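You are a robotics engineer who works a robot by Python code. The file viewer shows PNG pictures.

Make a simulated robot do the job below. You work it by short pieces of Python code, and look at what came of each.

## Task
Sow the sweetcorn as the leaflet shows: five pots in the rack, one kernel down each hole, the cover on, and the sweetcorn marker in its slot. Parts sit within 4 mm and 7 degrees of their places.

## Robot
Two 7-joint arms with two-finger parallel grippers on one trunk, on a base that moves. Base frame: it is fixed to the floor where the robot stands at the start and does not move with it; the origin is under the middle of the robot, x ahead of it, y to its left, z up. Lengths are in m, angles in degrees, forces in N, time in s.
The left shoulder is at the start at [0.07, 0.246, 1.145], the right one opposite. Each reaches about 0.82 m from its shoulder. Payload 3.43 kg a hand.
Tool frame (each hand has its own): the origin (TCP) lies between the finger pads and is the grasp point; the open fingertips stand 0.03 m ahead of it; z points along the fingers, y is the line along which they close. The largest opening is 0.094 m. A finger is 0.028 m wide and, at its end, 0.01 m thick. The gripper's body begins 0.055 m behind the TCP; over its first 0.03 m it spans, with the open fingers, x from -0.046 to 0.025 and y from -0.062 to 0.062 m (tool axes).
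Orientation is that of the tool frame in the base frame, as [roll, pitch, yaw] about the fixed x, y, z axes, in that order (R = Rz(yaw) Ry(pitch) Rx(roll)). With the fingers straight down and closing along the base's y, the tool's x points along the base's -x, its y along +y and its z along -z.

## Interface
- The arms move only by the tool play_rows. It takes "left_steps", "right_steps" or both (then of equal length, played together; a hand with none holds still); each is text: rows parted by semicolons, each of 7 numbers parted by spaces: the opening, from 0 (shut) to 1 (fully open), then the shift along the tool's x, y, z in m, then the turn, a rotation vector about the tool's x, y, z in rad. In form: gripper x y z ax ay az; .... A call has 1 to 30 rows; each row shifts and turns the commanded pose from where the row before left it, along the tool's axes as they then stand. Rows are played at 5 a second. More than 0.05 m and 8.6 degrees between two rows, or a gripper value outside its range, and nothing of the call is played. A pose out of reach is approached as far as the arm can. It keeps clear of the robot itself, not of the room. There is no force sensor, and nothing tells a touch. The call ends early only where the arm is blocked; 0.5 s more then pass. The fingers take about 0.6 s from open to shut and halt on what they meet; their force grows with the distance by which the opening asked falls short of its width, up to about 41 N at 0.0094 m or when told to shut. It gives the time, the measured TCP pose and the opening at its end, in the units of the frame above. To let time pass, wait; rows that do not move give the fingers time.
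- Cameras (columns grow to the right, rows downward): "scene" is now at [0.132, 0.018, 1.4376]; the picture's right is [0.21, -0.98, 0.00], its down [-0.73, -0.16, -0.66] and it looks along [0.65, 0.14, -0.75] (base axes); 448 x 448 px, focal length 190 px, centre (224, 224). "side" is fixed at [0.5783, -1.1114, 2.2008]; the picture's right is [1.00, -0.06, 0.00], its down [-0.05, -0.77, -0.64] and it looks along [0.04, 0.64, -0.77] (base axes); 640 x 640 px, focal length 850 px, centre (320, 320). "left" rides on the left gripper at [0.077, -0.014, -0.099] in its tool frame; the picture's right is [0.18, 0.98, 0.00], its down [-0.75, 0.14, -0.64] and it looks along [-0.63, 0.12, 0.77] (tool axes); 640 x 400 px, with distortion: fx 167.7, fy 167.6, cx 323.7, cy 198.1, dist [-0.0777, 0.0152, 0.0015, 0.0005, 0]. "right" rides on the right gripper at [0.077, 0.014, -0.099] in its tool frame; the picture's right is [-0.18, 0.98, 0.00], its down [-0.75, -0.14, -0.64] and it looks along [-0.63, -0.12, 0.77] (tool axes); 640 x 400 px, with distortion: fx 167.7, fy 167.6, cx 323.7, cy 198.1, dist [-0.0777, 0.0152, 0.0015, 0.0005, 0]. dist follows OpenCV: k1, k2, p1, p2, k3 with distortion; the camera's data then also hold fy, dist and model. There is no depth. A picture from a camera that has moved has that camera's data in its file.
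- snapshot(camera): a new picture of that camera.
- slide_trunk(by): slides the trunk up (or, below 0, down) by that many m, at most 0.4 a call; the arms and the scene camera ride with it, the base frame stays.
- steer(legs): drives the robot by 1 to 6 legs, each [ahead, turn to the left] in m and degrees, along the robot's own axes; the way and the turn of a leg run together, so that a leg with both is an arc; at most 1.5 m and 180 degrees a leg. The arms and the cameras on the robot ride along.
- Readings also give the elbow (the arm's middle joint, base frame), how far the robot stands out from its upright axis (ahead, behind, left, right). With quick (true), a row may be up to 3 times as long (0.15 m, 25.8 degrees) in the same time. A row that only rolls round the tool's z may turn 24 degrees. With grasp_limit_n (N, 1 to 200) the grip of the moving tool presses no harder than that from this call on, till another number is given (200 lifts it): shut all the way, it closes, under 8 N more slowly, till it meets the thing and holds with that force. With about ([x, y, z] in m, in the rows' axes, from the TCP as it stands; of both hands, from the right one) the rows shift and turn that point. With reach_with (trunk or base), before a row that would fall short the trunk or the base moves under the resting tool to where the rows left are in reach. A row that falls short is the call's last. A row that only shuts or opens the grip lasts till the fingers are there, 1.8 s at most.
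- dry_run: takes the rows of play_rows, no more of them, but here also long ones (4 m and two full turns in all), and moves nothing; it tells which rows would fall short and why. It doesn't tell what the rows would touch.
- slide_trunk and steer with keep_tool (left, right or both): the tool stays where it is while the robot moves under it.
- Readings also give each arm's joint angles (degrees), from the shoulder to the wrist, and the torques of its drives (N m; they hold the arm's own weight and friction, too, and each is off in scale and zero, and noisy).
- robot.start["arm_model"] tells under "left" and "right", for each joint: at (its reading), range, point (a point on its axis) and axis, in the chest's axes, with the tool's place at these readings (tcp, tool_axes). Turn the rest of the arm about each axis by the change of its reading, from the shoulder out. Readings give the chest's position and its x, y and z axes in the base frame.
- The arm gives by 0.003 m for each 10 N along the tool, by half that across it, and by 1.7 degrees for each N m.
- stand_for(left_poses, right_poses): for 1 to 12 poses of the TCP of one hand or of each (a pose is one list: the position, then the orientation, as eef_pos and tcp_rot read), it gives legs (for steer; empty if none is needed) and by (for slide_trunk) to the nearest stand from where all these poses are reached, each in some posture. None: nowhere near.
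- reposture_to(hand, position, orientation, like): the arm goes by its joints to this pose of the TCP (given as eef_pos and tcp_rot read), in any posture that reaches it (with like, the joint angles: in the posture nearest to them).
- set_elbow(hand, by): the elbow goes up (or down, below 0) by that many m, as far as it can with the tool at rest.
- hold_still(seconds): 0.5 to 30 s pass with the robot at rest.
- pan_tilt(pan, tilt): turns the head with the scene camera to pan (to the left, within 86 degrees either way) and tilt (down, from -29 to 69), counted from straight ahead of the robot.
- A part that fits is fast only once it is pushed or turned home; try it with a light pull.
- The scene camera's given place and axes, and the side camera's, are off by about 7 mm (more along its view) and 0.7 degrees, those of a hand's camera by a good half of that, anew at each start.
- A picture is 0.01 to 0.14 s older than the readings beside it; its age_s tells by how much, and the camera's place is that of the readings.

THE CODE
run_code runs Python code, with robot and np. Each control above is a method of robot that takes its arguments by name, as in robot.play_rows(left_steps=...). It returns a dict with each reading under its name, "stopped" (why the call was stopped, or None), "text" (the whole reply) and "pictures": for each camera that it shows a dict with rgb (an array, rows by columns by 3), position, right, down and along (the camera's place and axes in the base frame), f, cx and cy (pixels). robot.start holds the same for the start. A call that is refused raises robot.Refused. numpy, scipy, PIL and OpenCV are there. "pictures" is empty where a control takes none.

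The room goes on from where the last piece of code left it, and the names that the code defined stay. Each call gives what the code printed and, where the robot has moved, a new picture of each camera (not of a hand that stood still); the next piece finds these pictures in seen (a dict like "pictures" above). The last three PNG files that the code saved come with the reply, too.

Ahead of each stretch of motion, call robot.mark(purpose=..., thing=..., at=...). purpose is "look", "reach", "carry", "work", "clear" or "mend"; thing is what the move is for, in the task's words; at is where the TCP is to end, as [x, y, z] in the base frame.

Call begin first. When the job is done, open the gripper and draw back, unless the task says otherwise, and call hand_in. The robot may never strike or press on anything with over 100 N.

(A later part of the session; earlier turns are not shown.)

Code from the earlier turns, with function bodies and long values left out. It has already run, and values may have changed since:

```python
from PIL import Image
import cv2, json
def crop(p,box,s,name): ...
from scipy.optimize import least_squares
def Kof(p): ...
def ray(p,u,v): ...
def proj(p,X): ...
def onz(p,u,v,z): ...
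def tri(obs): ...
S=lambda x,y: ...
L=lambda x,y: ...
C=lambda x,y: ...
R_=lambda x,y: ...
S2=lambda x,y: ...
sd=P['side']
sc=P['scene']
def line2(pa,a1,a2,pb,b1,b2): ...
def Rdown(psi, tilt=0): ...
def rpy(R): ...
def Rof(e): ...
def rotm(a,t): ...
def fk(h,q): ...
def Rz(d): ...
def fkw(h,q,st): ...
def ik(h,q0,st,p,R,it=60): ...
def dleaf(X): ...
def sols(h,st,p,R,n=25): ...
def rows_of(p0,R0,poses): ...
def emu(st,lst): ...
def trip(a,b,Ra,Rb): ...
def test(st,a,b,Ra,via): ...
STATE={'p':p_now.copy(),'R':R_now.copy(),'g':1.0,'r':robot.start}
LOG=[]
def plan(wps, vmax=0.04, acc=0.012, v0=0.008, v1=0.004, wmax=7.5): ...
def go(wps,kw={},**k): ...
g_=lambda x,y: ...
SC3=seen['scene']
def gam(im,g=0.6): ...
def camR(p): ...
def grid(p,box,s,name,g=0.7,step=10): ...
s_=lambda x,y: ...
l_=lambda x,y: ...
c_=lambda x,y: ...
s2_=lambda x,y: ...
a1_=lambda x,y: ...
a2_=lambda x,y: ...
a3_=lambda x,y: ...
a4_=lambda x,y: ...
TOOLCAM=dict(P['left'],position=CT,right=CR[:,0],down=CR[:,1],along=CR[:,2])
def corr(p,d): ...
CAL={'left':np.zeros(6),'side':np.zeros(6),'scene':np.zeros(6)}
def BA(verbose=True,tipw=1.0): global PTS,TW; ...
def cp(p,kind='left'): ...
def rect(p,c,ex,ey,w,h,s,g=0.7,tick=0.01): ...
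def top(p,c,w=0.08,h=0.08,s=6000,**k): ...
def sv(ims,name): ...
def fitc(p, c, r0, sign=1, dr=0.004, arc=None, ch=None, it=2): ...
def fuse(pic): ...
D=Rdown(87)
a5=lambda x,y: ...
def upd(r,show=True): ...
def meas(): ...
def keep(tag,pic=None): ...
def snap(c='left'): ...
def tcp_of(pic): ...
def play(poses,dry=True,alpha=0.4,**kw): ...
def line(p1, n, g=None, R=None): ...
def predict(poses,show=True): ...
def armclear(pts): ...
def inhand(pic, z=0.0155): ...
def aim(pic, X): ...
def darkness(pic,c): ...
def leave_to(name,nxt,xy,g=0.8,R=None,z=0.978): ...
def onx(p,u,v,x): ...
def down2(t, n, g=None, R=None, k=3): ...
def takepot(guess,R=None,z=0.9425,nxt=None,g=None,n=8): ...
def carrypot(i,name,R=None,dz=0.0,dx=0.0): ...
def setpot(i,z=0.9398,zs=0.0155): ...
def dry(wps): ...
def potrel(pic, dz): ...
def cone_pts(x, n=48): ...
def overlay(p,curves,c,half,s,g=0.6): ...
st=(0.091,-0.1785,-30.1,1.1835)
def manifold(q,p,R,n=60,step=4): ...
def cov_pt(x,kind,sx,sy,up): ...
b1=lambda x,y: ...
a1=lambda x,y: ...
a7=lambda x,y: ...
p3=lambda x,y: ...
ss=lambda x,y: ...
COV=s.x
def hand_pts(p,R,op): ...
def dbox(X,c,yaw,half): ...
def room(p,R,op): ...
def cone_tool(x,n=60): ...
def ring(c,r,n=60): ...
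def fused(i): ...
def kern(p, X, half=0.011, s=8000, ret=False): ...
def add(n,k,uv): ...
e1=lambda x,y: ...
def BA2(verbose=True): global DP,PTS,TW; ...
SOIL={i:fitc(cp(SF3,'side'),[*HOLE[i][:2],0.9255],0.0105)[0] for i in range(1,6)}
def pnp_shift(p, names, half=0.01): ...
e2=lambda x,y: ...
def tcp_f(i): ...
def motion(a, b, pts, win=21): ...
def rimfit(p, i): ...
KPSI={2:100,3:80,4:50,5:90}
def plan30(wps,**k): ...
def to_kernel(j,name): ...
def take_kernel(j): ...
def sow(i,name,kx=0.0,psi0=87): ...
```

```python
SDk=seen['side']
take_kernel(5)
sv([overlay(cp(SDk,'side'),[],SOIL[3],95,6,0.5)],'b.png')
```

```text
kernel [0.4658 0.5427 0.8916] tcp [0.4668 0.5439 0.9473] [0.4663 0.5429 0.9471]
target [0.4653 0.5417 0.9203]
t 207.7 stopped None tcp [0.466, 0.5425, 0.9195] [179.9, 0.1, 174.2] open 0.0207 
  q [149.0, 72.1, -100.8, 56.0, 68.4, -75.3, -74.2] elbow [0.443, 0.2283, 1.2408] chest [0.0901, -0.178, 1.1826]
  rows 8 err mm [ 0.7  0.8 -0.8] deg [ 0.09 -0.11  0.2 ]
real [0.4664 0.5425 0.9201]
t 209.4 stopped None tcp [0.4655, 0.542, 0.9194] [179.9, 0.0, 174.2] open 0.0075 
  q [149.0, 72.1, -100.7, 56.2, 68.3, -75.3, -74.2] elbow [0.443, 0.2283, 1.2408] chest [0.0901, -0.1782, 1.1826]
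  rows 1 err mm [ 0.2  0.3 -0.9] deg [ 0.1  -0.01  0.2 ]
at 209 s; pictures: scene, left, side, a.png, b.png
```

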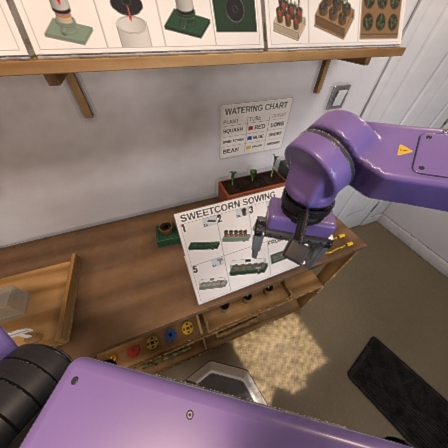

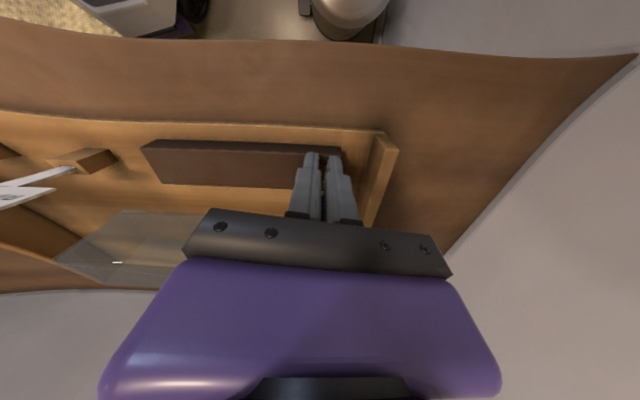

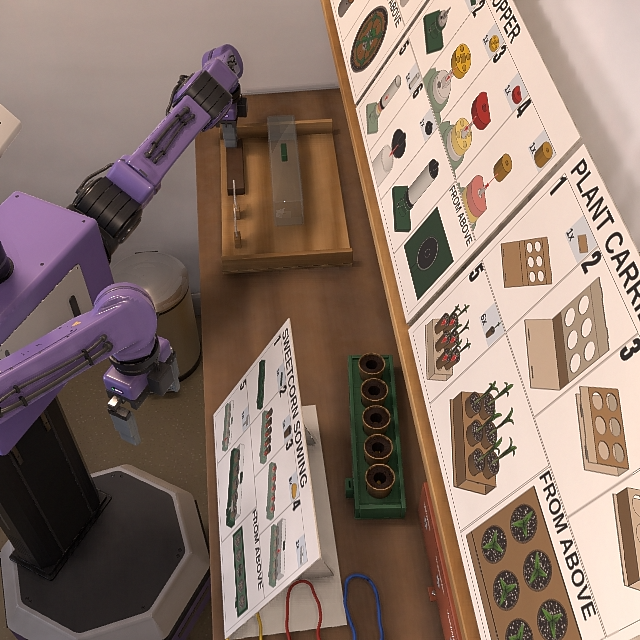

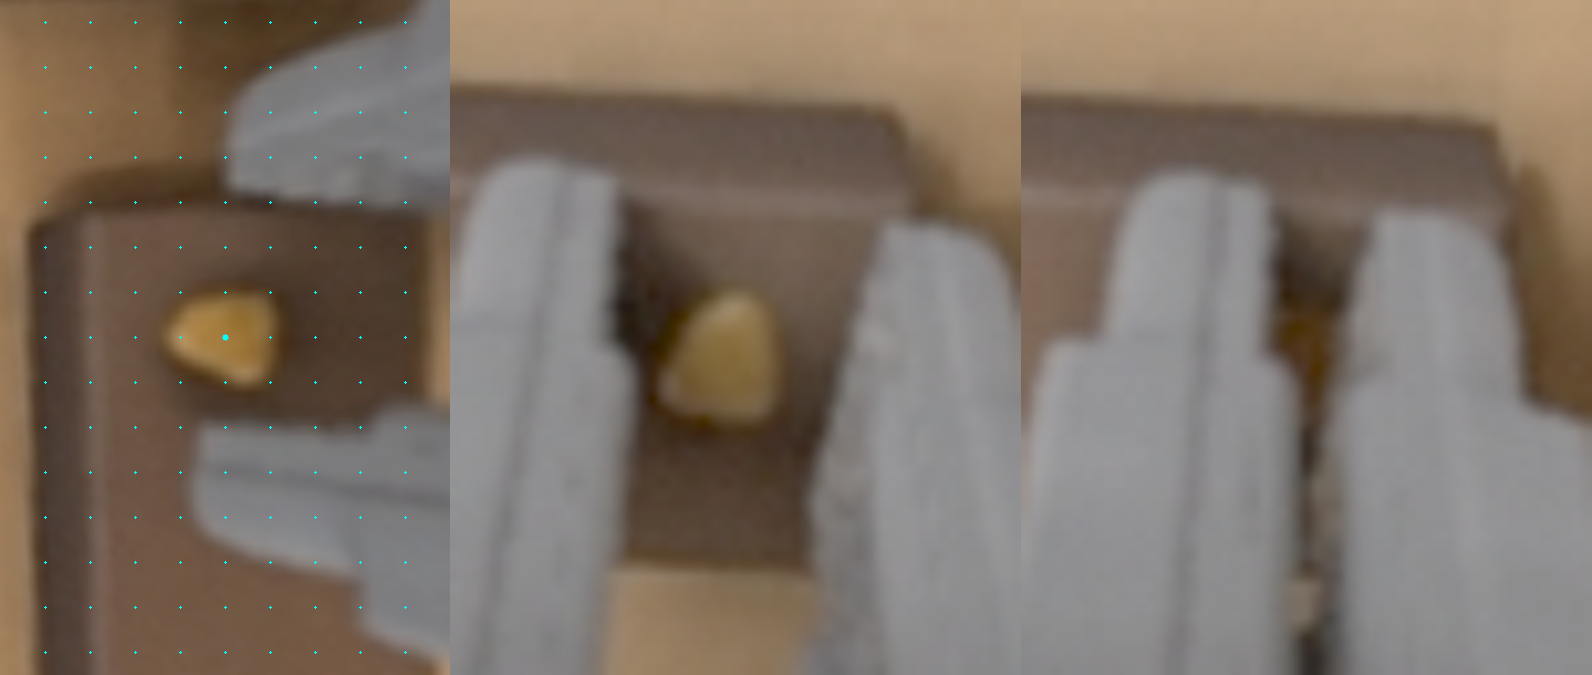

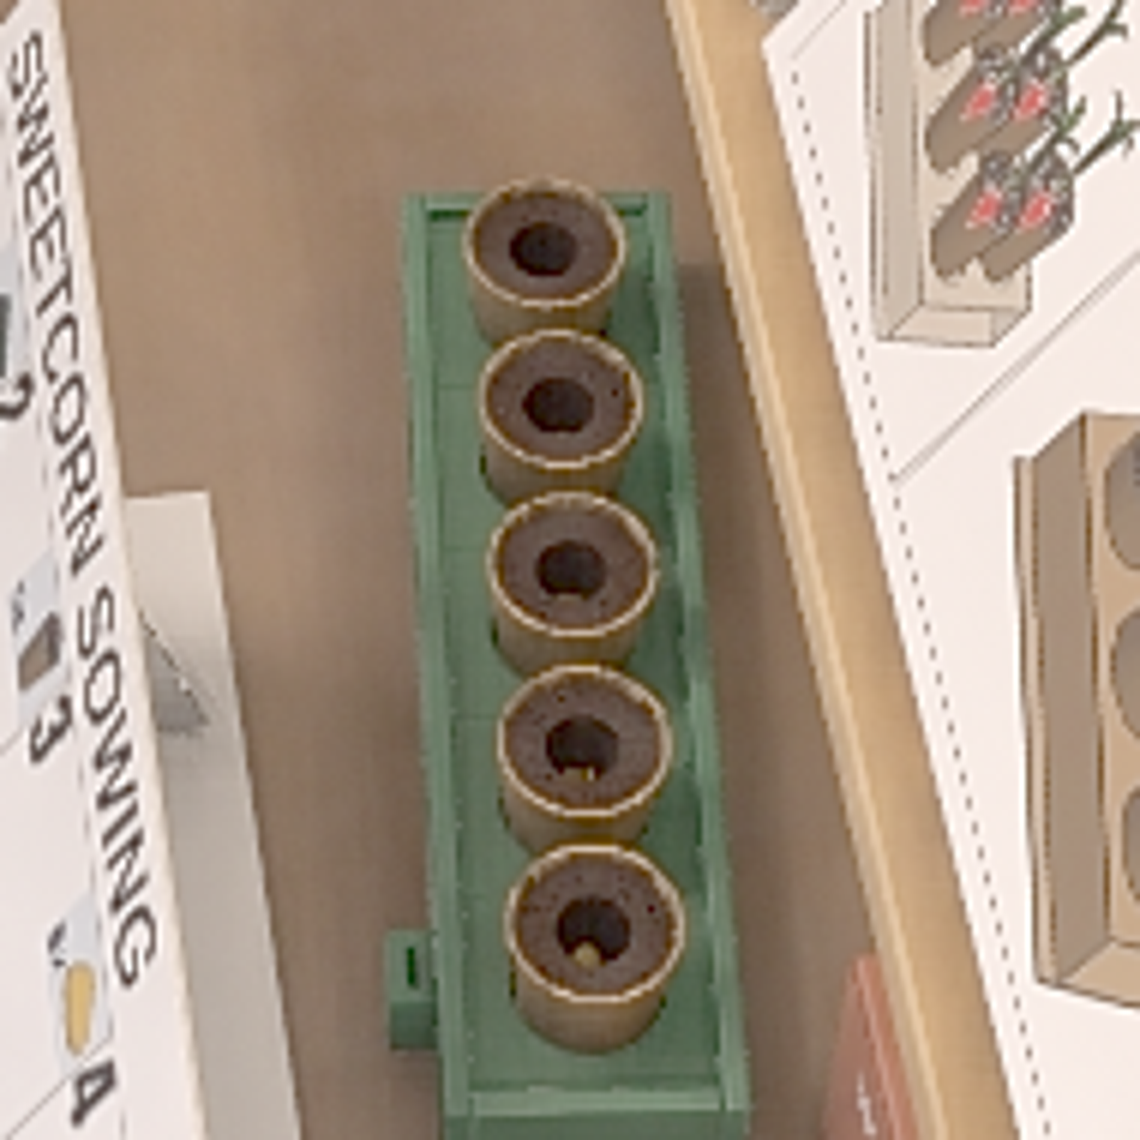

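```python
sow(1,'fifth kernel',kx=-0.0004,psi0=174)
```

```text
predicted q [126. -21. -36.  89.  68. -69. -83.] elbow [ 0.4359 -0.1944  1.3262] least distance of arm axis to leaflet 0.121 res 0.0
t 215.6 stopped None tcp [0.7327, -0.1712, 0.9784] [-180.0, 0.1, 87.3] open 0.0075 
  q [131.5, -11.6, -24.6, 88.8, 49.7, -61.2, -76.7] elbow [0.4524, -0.1568, 1.3538] chest [0.09, -0.1784, 1.1827]
  rows 28 err mm [ 1.5 -0.4  0.4] deg [-0.1  0.   0.3]
rim (array([ 0.7308, -0.1698,  0.9305]), np.float64(0.0223), 0.02, 72) soil [ 0.7312 -0.1708  0.9255] real [ 0.7318 -0.1713  0.9782]
t 216.8 stopped None tcp [0.7309, -0.1695, 0.9659] [179.9, 0.2, 86.9] open 0.0075 
  q [130.4, -11.1, -24.2, 89.0, 49.4, -59.3, -78.2] elbow [0.4557, -0.1574, 1.3475] chest [0.0901, -0.1783, 1.1827]
  rows 4 err mm [ 0.2 -0.3  1. ] deg [-0.21 -0.09 -0.1 ]
offset mm [-0.4695  0.1359] (np.float64(0.0223), 0.14, 72)
t 217.7 stopped None tcp [0.7295, -0.1693, 0.965] [179.9, 0.2, 86.9] open 0.0182 
  q [130.4, -11.1, -24.1, 89.2, 49.3, -59.1, -78.3] elbow [0.4549, -0.1564, 1.3498] chest [0.09, -0.1783, 1.1827]
  rows 3 err mm [-1.2 -0.1  0.1] deg [-0.21 -0.09 -0.1 ]
at 218 s; pictures: scene, left, side, a.png, b.png
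```

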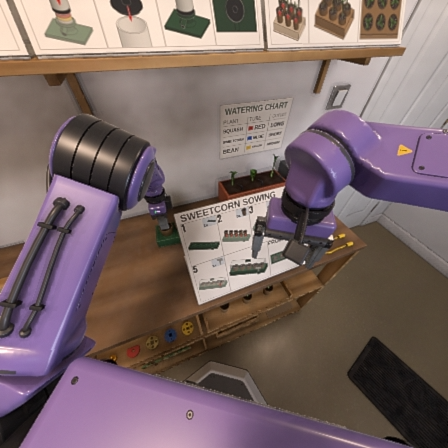

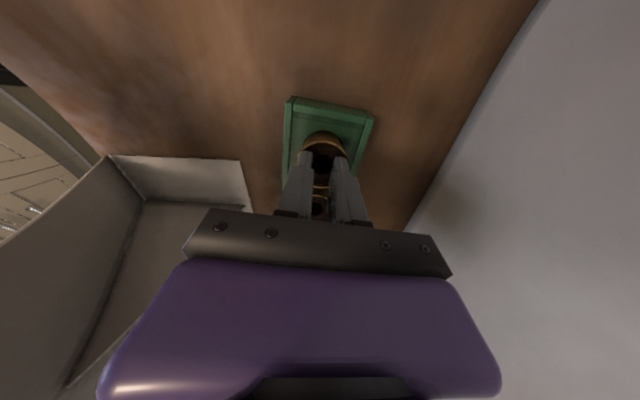

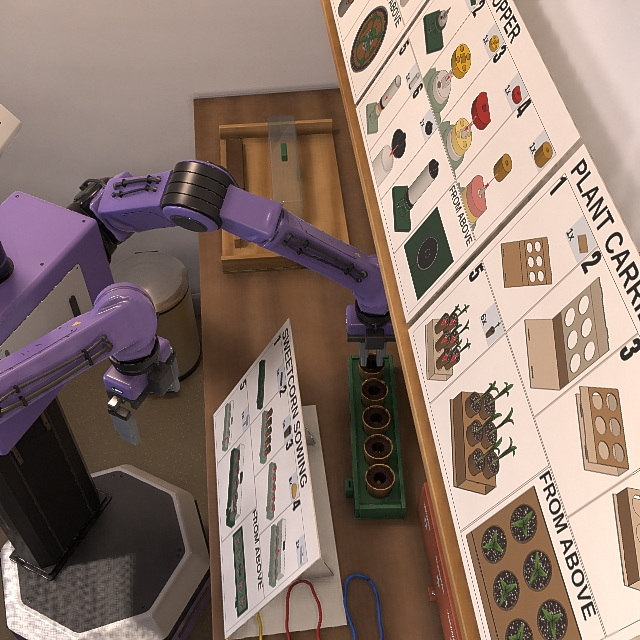

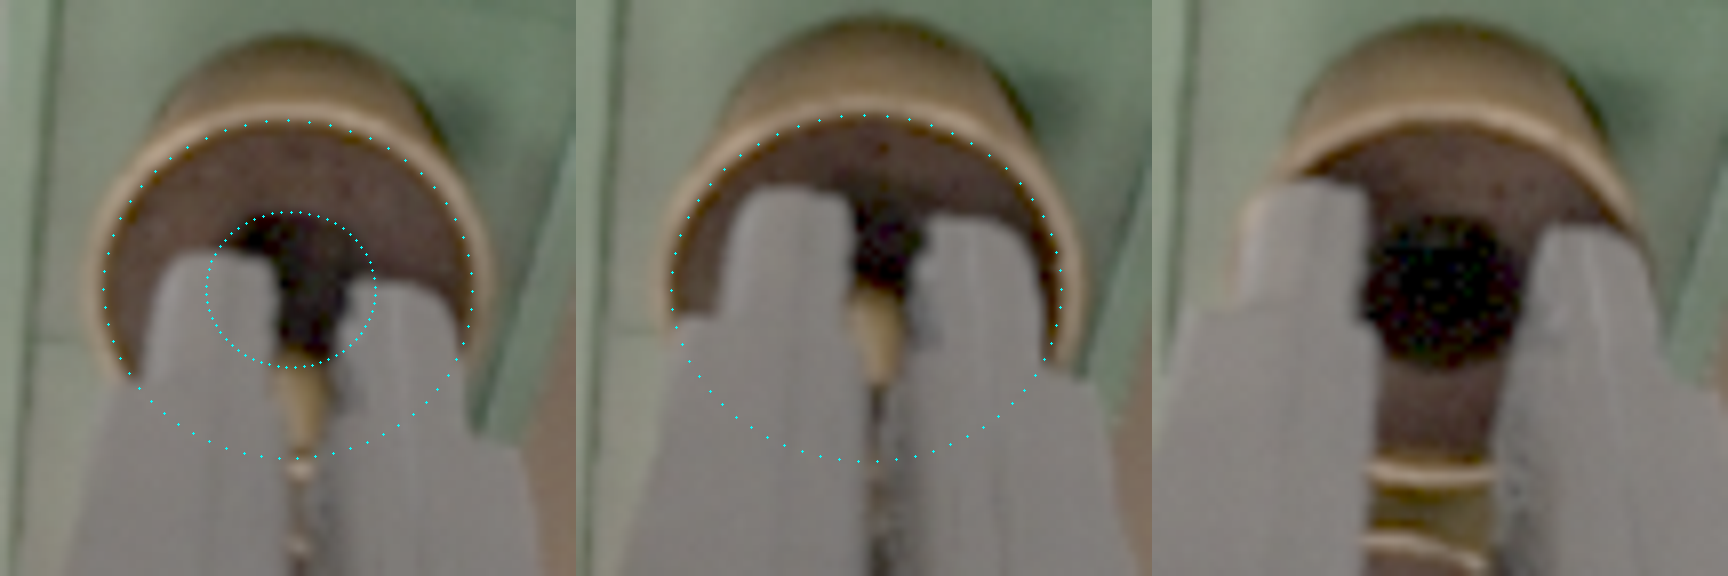

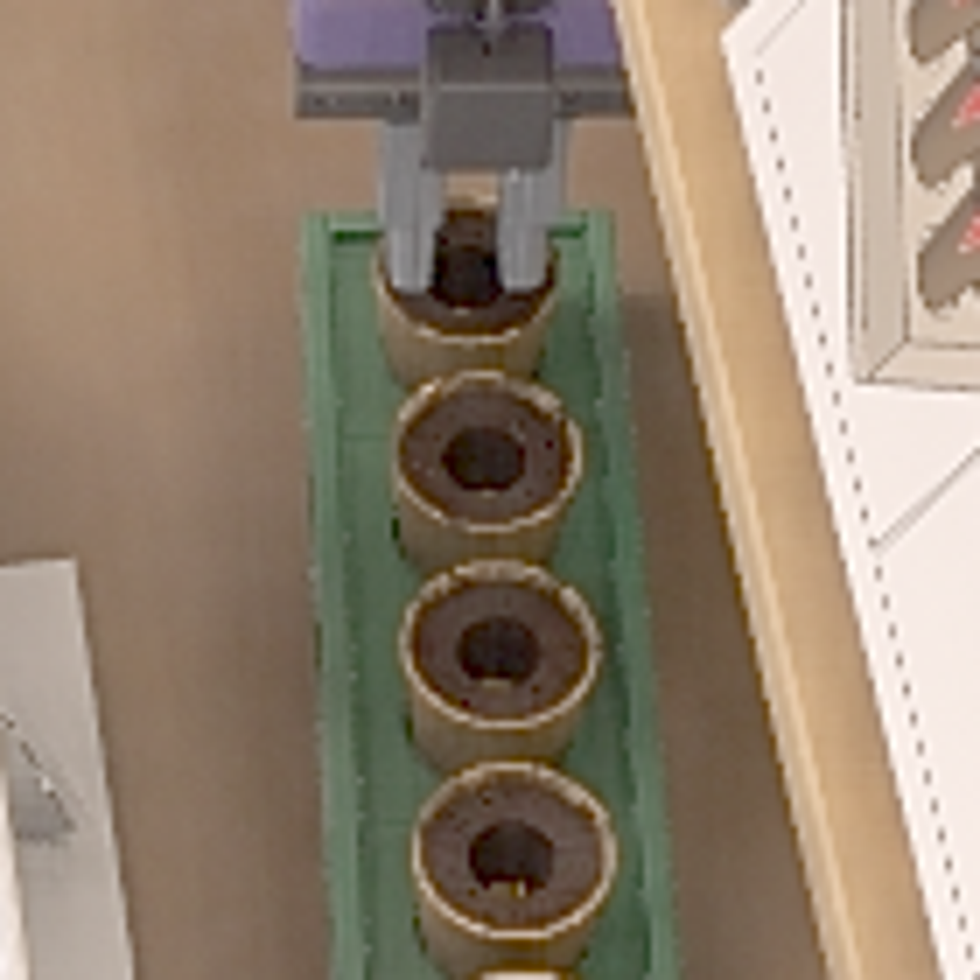

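```python
tags={t:i for i,(t,_,_) in enumerate(LOG)};print([(i,t) for i,(t,_,_) in enumerate(LOG) if i>37])
ya=np.degrees(np.arctan2(*(PTS['h1']-PTS['h5'])[[0,1]]));print('rack yaw',-ya);RY=Rz(-ya);RC=PTS['h3'].copy();print(RC)
def rackview(i,along,z,w=0.11,h=0.09,s=5000):
    c=RC+RY@[0,along,0];c[2]=z;p=cp(fused(i)) if not isinstance(i,dict) else i
    return rect(p,c,RY[:,0],-RY[:,1],w,h,s,g=0.55)
a=[rackview(i,0.13,z) for z in (0.894,0.900) for i in (29,tags['dropped h2'],tags['dropped h1'])]
Image.fromarray(np.vstack([np.hstack(a[:3]),np.hstack(a[3:])])).save('a.png')
a=[rackview(i,-0.13,z) for z in (0.894,0.900) for i in (14,2,cp(sd,'side'))]
Image.fromarray(np.vstack([np.hstack(a[:3]),np.hstack(a[3:])])).save('b.png')
grid(LOG[34][1],(0,50,130,180),8,'c.png',0.55)
```

```text
[(38, 'hover k1'), (39, 'at k1'), (40, 'at k1 b'), (41, 'held k1'), (42, 'kernel over rack'), (43, 'kernel over h5'), (44, 'kernel at h5'), (45, 'dropped h5'), (46, 'hover k2'), (47, 'at k2'), (48, 'held k2'), (49, 'kernel over h4'), (50, 'kernel at h4'), (51, 'dropped h4'), (52, 'hover k3'), (53, 'at k3'), (54, 'held k3'), (55, 'kernel over h3'), (56, 'kernel at h3'), (57, 'dropped h3'), (58, 'hover k4'), (59, 'at k4'), (60, 'held k4'), (61, 'kernel over h2'), (62, 'kernel at h2'), (63, 'dropped h2'), (64, 'hover k5'), (65, 'at k5'), (66, 'held k5'), (67, 'kernel over h1'), (68, 'kernel at h1'), (69, 'dropped h1')]
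rack yaw -2.7423612325970277
[ 0.7263 -0.2897  0.8939]
at 218 s; pictures: a.png, b.png, c.png
```

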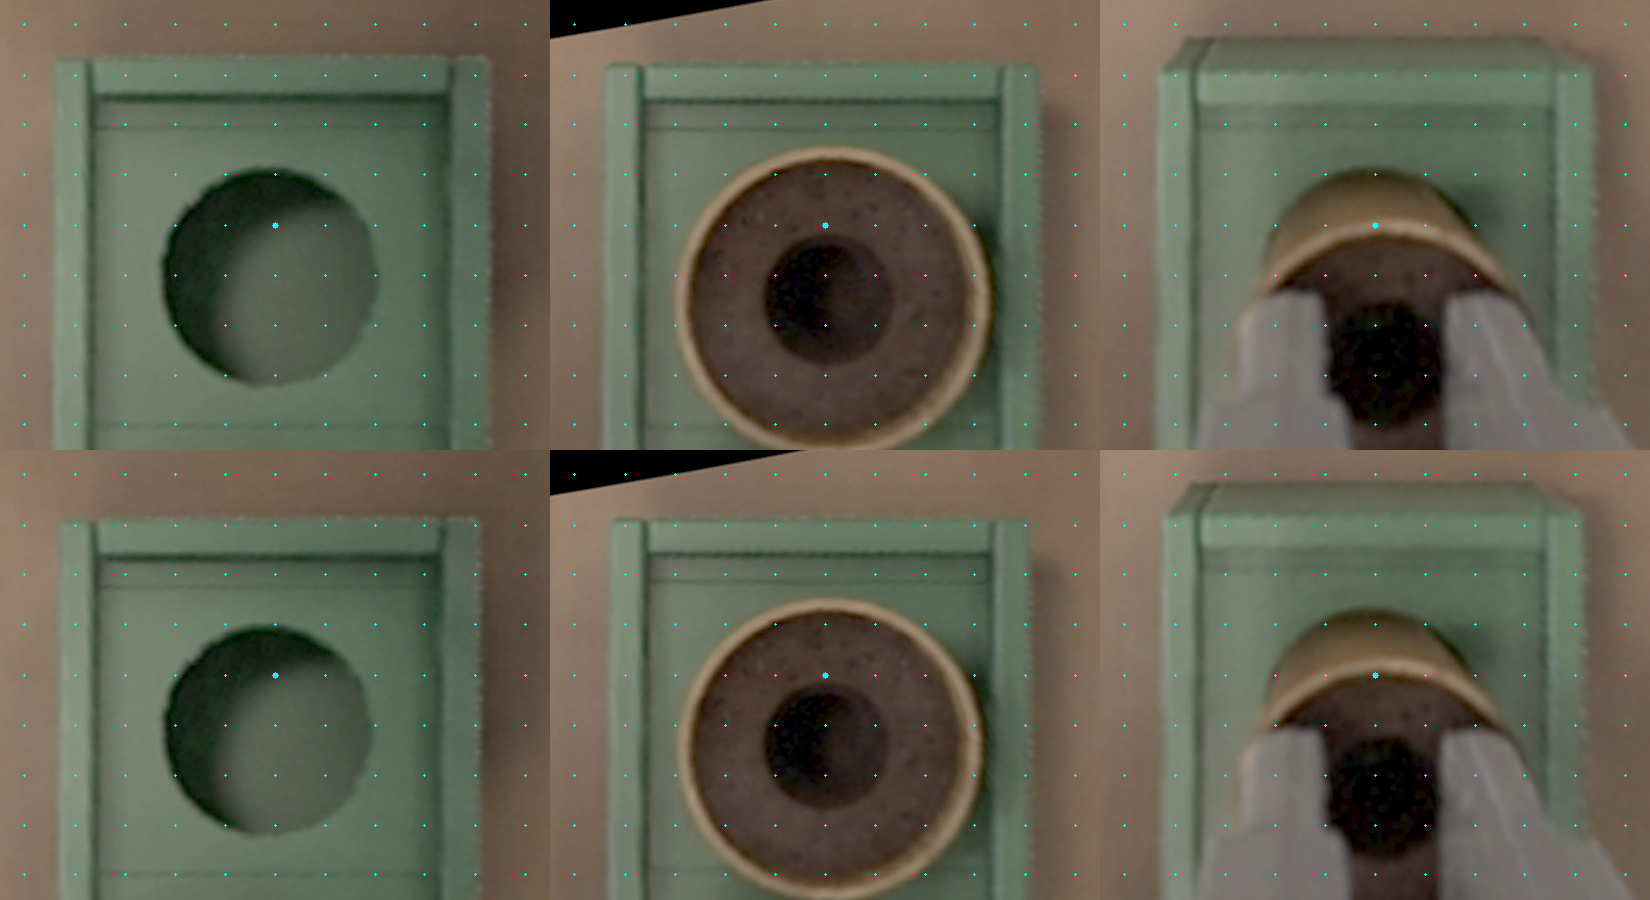

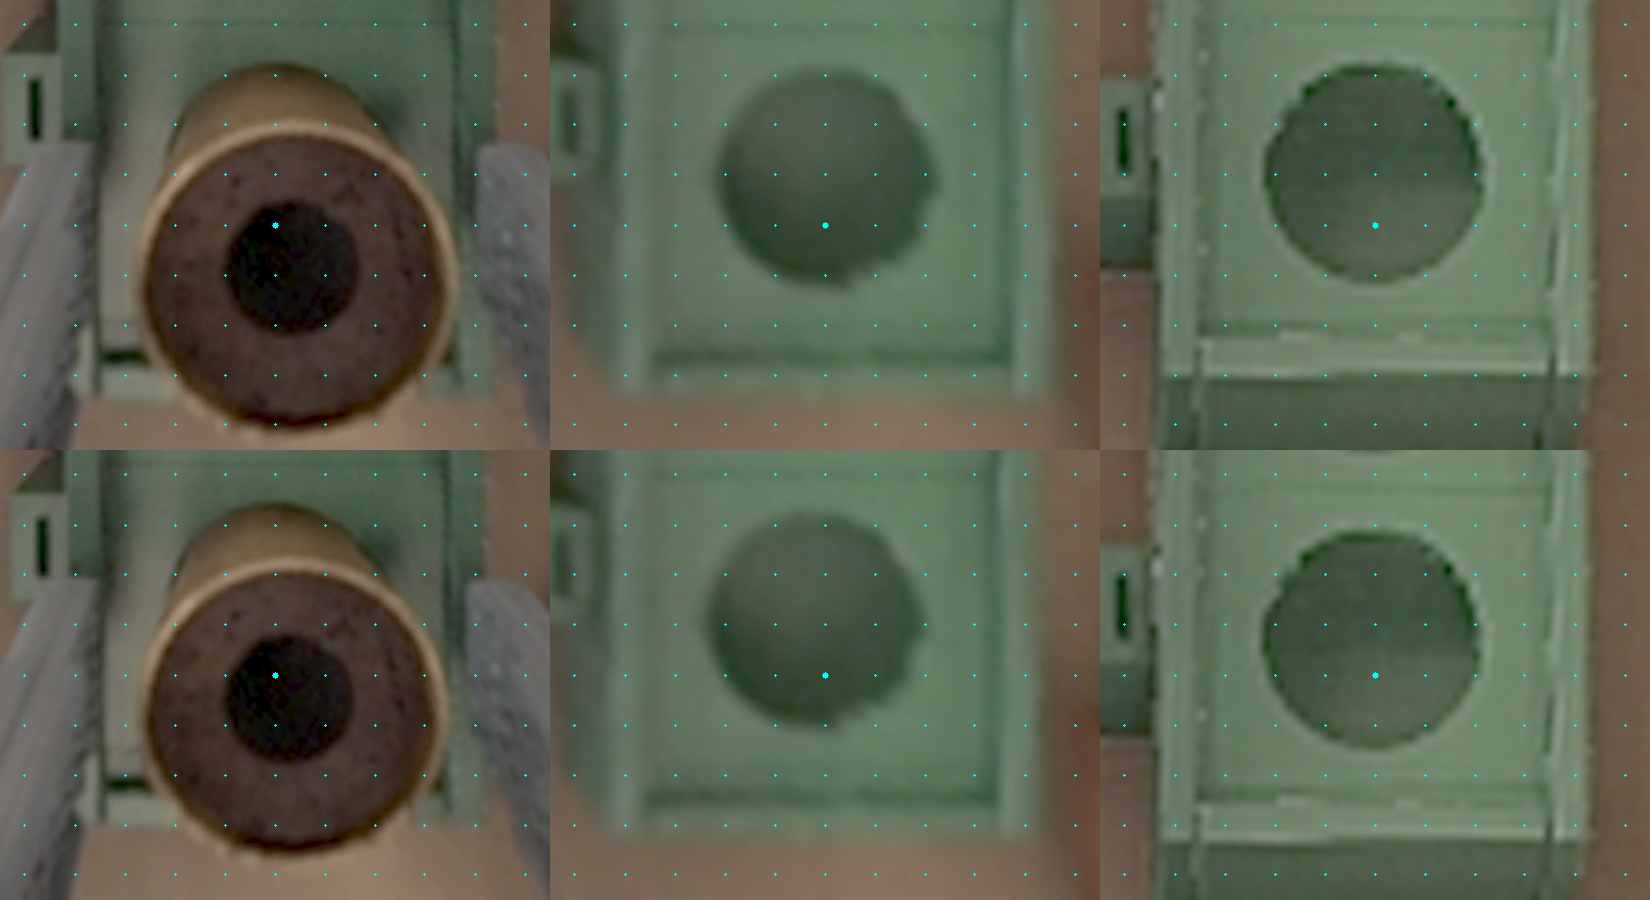

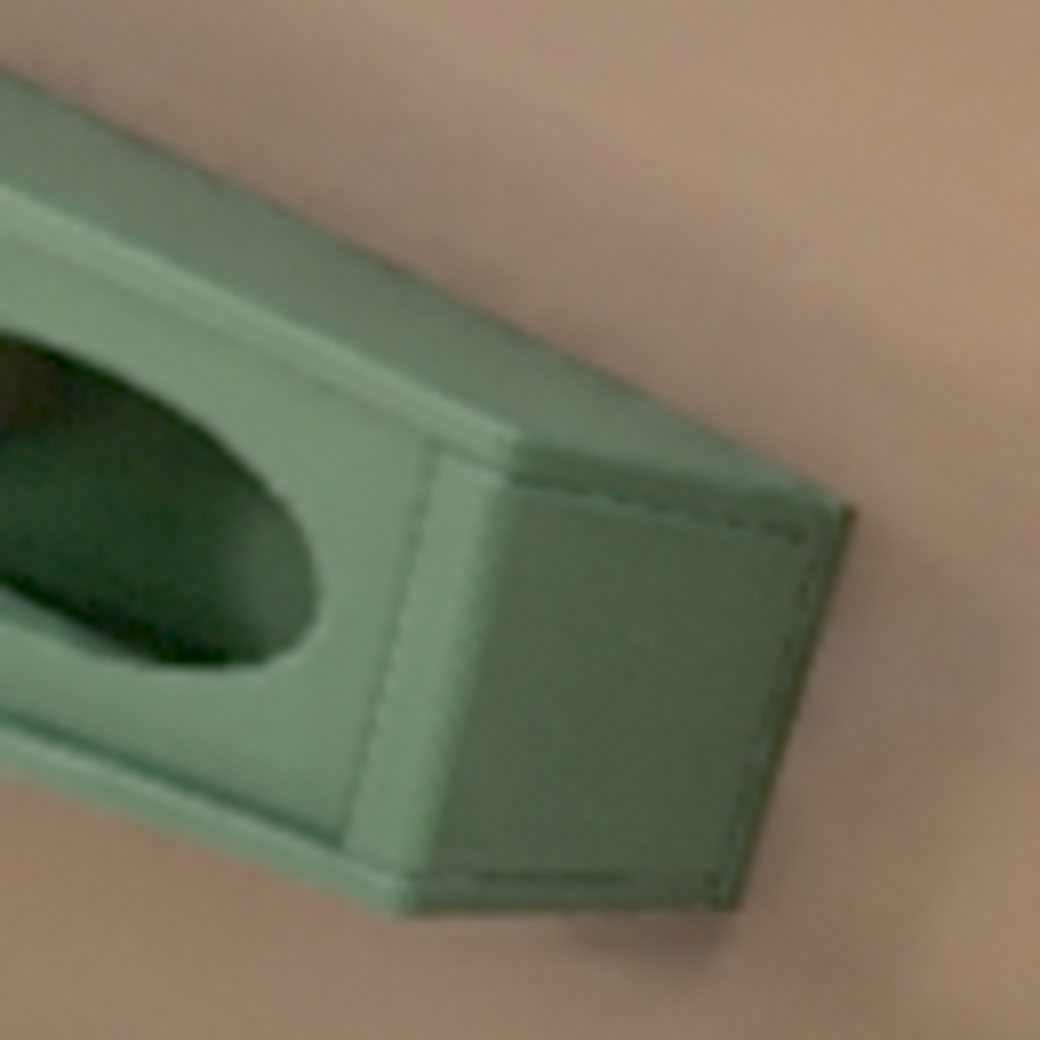

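```python
print('bracket',tri([(cp(sc,'scene'),880/3,272/3),(cp(SC3,'scene'),88,116)]),onz(sc,935/3,160/3,1.355),onz(SC3,57,82,1.355))
b1=lambda x,y:(cp(fused(20)),190+x/9,110+y/9);a1=lambda x,y:(cp(fused(1)),290+x/6,10+y/6);a7=lambda x,y:(cp(fused(7)),230+x/8,y/8);p3=lambda x,y:(cp(fused(25)),150+x/8,40+y/8)
RAW=[(('t',-1,1,1),b1,175,275),(('t',1,1,1),b1,308,283),(('t',-1,-1,1),b1,300,678),(('t',1,-1,1),b1,403,683),(('t',1,1,0),b1,402,197),(('t',-1,1,0),b1,285,186),(('t',1,-1,0),b1,480,582),
(('t',1,-1,1),a1,862,887),(('t',1,1,1),a1,974,797),(('t',-1,-1,0),a1,823,845),(('t',-1,1,0),a1,932,755),
(('c',-1,-1,1),a7,168,505),(('c',1,-1,1),a7,890,595),(('c',-1,1,1),p3,135,135),(('c',1,1,1),p3,800,195),(('c',1,1,0),p3,982,355),
(('c',-1,1,1),ss,402,95),(('c',1,1,1),ss,567,90),(('c',-1,-1,0),ss,450,760),(('t',-1,1,1),ss,484,264),(('t',1,1,1),ss,516,263),(('t',-1,-1,0),ss,492,372),(('t',1,-1,0),ss,527,370)]
CO=[(k,f(x,y)) for k,f,x,y in RAW]
s=least_squares(lambda x:np.ravel([proj(p,cov_pt(x,*k))[0]-(u,v) for k,(p,u,v) in CO]),COV,loss='soft_l1',f_scale=0.7);COV=s.x;print(COV,np.sqrt((s.fun**2).mean()))
Rc=Rdown(90+COV[2]);p0=STATE['p']
robot.mark(purpose='reach',thing='cover (by its handle)',at=[float(COV[0]),float(COV[1]),0.976])
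ps=plan30([([p0[0],p0[1],1.02],D,0.22,0.035),([0.70,0.12,1.04],D,0.3,0.15),([COV[0],COV[1],1.045],Rc,0.34,0.035),([COV[0],COV[1],1.003],Rc,0.34)],v0=0.004,v1=0.002)
predict(ps);play(ps,alpha=0.3)
```

```text
bracket (array([ 0.8864, -0.0427,  1.271 ]), [0.0058, 0.0058]) [ 0.8882 -0.0708  1.355 ] [ 0.8989 -0.0076  1.355 ]
[0.5905 0.4226 1.0683 0.3052 0.0654 0.9407 0.0418 0.0109 0.9605] 0.6621930636066445
predicted q [ 162.   46.  -81.   76.   32.  -67. -132.] elbow [0.4407 0.1677 1.3521] least distance of arm axis to leaflet 0.13 res 0.0
t 223.2 stopped None tcp [0.5919, 0.4233, 1.0017] [-179.9, 0.2, 91.1] open 0.0311 
  q [153.1, 45.5, -81.8, 75.6, 43.8, -69.4, -136.9] elbow [0.4589, 0.1503, 1.3437] chest [0.0907, -0.1775, 1.1824]
  rows 25 err mm [ 1.4  0.7 -1.3] deg [-0.2   0.1   0.03]
at 223 s; pictures: scene, left, side
```

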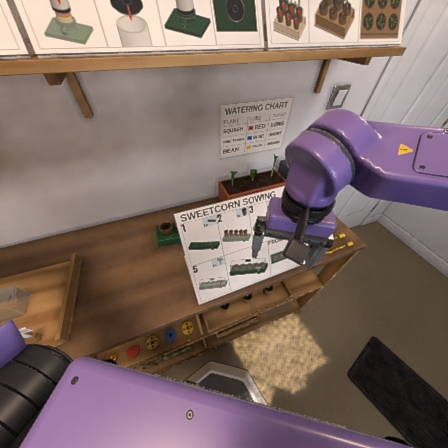

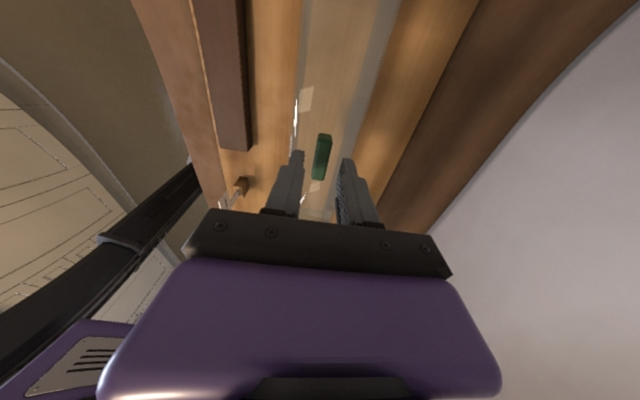

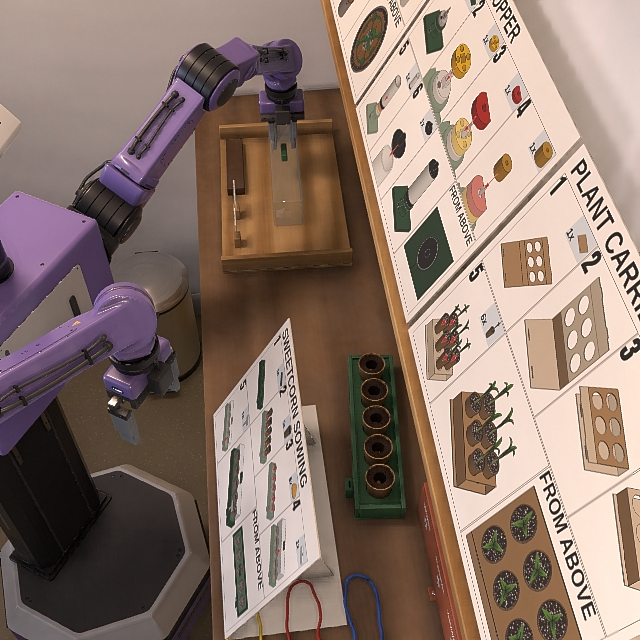

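```python
keep('hover tab');iT=len(LOG)-1;pT=cp(fused(iT));print(tcp_f(iT)[0],STATE['p'])
RCv=Rz(COV[2])
sv([rect(pT,[COV[0],COV[1],COV[8]],RCv[:,0],-RCv[:,1],0.03,0.07,14000,g=0.6,tick=0.005),rect(pT,[COV[0],COV[1],COV[5]],RCv[:,0],-RCv[:,1],0.03,0.07,14000,g=0.6,tick=0.005),rect(pT,[COV[0],COV[1]+0.04,COV[5]],RCv[:,0],-RCv[:,1],0.1,0.14,7000,g=0.8),],'a.png')
```

```text
[0.5913 0.4235 1.0029] [0.5909 0.4228 1.0026]
at 223 s; pictures: a.png
```

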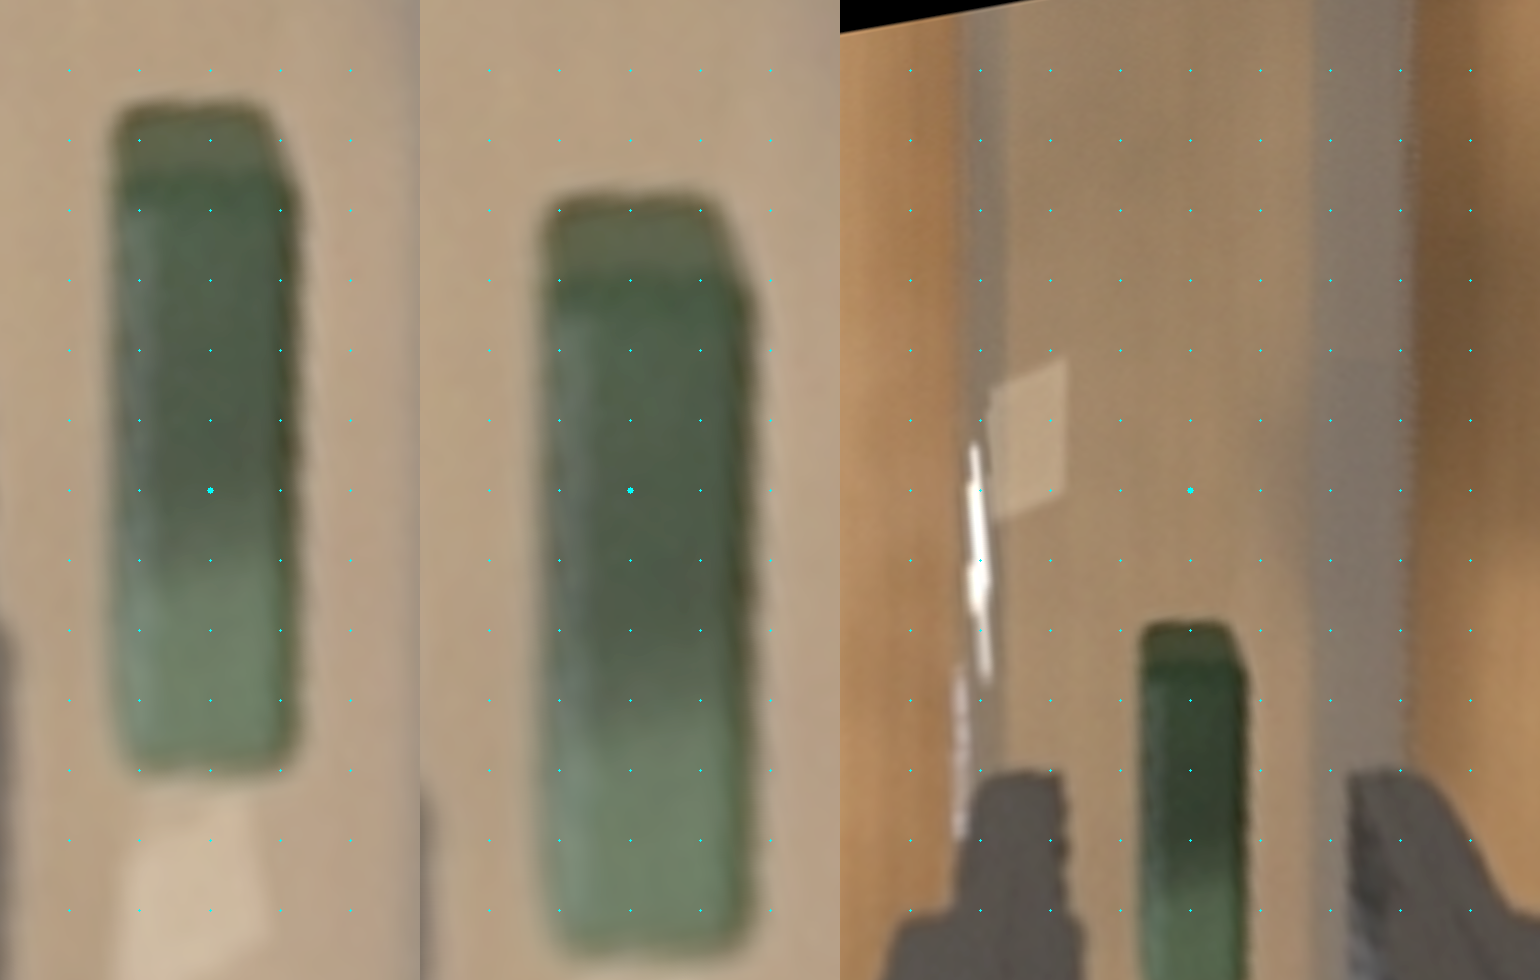

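```python
Rc=Rdown(90.7);real=tcp_f(iT)[0];t=np.array([COV[0]-0.0004,COV[1]+0.0004,0.976])+(STATE['p']-real)
play(down2(t,7,R=Rc,k=2),alpha=0)
keep('at tab',snap())
play([(0.0,STATE['p'],STATE['R'])],alpha=0,grasp_limit_n=22)
J1=keep('held tab',snap());iJ=len(LOG)-1;print(tcp_f(iJ)[0]);SJ=snap('side')
def toolview(pic,z,c=(0.03,0),w=0.1,h=0.16,s=6000,g=0.8,tick=0.01):
    tc=dict(corr(TOOLCAM,CAL['left']),rgb=pic['rgb']);return rect(tc,[c[0],c[1],z],[0,1,0],[-1,0,0],w,h,s,g=g,tick=tick)
zt=tcp_f(iJ)[0][2]
sv([toolview(J1,zt-COV[5]),toolview(J1,zt-0.8685),toolview(J1,zt-COV[8],c=(0.01,0),w=0.03,h=0.06,s=16000,tick=0.005)],'a.png')
```

```text
t 225.1 stopped None tcp [0.5895, 0.4231, 0.9759] [-180.0, -0.1, 90.7] open 0.0311 
  q [150.5, 47.6, -79.9, 76.6, 44.4, -65.2, -139.9] elbow [0.4699, 0.1568, 1.3351] chest [0.0912, -0.1785, 1.1839]
  rows 7 err mm [-0.3  0.7  0.2] deg [ 0.1  0.  -0. ]
t 226.8 stopped None tcp [0.5903, 0.4229, 0.9749] [-180.0, -0.1, 90.7] open 0.0135 
  q [150.4, 47.7, -79.7, 76.4, 44.3, -65.2, -139.7] elbow [0.4681, 0.1564, 1.3319] chest [0.0912, -0.1786, 1.1839]
  rows 1 err mm [ 0.5  0.5 -0.8] deg [ 0.1  0.  -0. ]
[0.5902 0.4231 0.9749]
at 227 s; pictures: scene, left, side, a.png
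```

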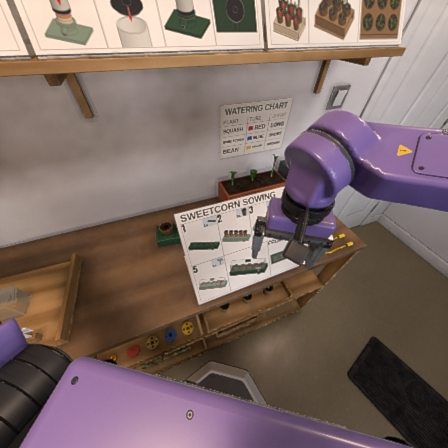

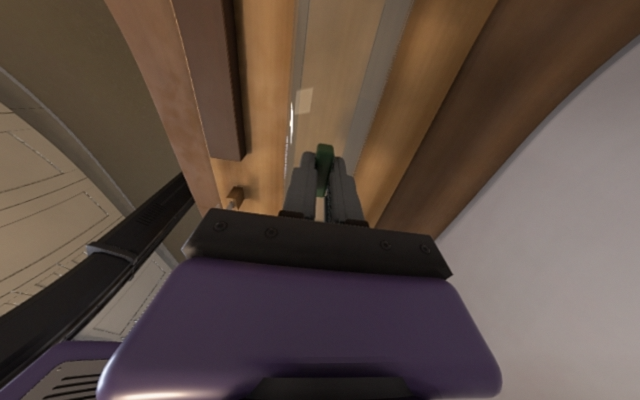

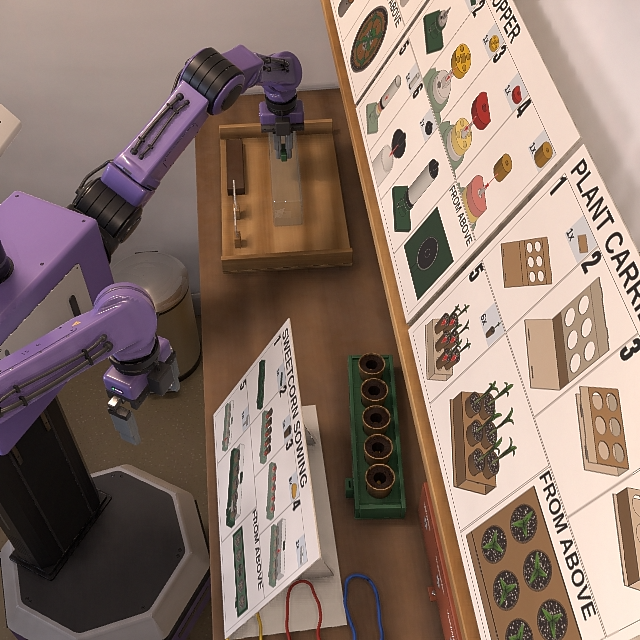

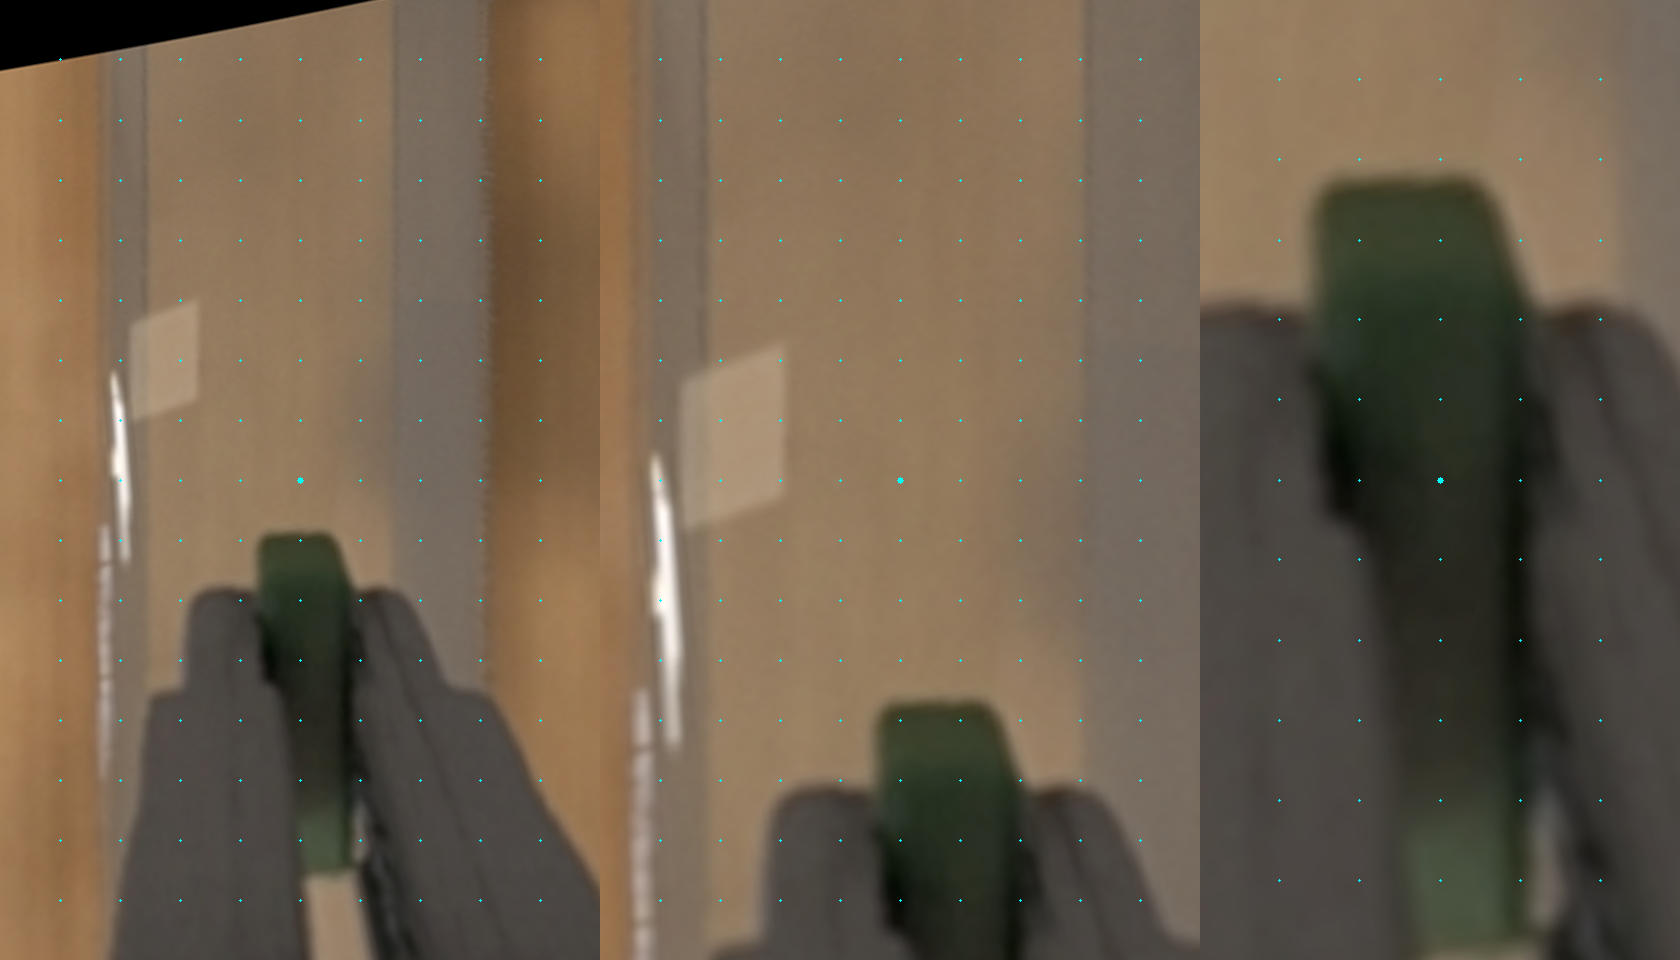

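```python
Rr=Rdown(87.3);p0=STATE['p'];CC=np.array([0.7260,-0.2897])
robot.mark(purpose='carry',thing='cover onto the rack',at=[float(CC[0]),float(CC[1]),1.0005])
ps=plan30([([p0[0],p0[1]-0.002,1.066],None,0,0.035),([0.725,0.05,1.066],Rr,0,0.15),([CC[0],CC[1],1.066],Rr,0,0.016),([CC[0],CC[1],1.05],Rr,0)],v0=0.003,v1=0.002)
q,mc=predict(ps)
q=np.array(STATE['r']['left_joint angles'])
for g,p,R in ps[::4]:
    q,e=ik('left',q,st,p,R);pts=fkw('left',q,st)[2];print(p,pts[3],pts[5])
play(ps,alpha=0.3)
```

```text
predicted q [131. -21. -23.  73.  57. -80. -55.] elbow [ 0.4223 -0.1926  1.3452] least distance of arm axis to leaflet 0.165 res 0.0002
[0.5898 0.4222 0.9816] [0.4688 0.155  1.335 ] [0.5897 0.4223 1.1716]
[0.5934 0.4106 1.0589] [0.457  0.1287 1.3703] [0.5932 0.4105 1.2489]
[0.6447 0.2699 1.066 ] [0.4627 0.0295 1.4039] [0.6446 0.2699 1.256 ]
[0.6954 0.1222 1.066 ] [ 0.4544 -0.0575  1.4056] [0.6954 0.1223 1.256 ]
[ 0.7225 -0.0313  1.066 ] [ 0.4317 -0.1292  1.3924] [ 0.7225 -0.0313  1.256 ]
[ 0.7257 -0.174   1.066 ] [ 0.4101 -0.1778  1.3708] [ 0.7256 -0.1739  1.256 ]
[ 0.7259 -0.2642  1.066 ] [ 0.4149 -0.1878  1.3569] [ 0.726 -0.264  1.256]
[ 0.726  -0.2897  1.05  ] [ 0.422  -0.193   1.3449] [ 0.7261 -0.2895  1.24  ]
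t 233.0 stopped None tcp [0.7258, -0.289, 1.0495] [-179.9, 0.0, 87.3] open 0.0134 
  q [134.5, -11.7, -10.8, 72.6, 39.0, -75.5, -48.7] elbow [0.4403, -0.1595, 1.3618] chest [0.0927, -0.1786, 1.1828]
  rows 29 err mm [-0.2  0.7 -0.5] deg [0.  0.1 0. ]
at 233 s; pictures: scene, left, side
```

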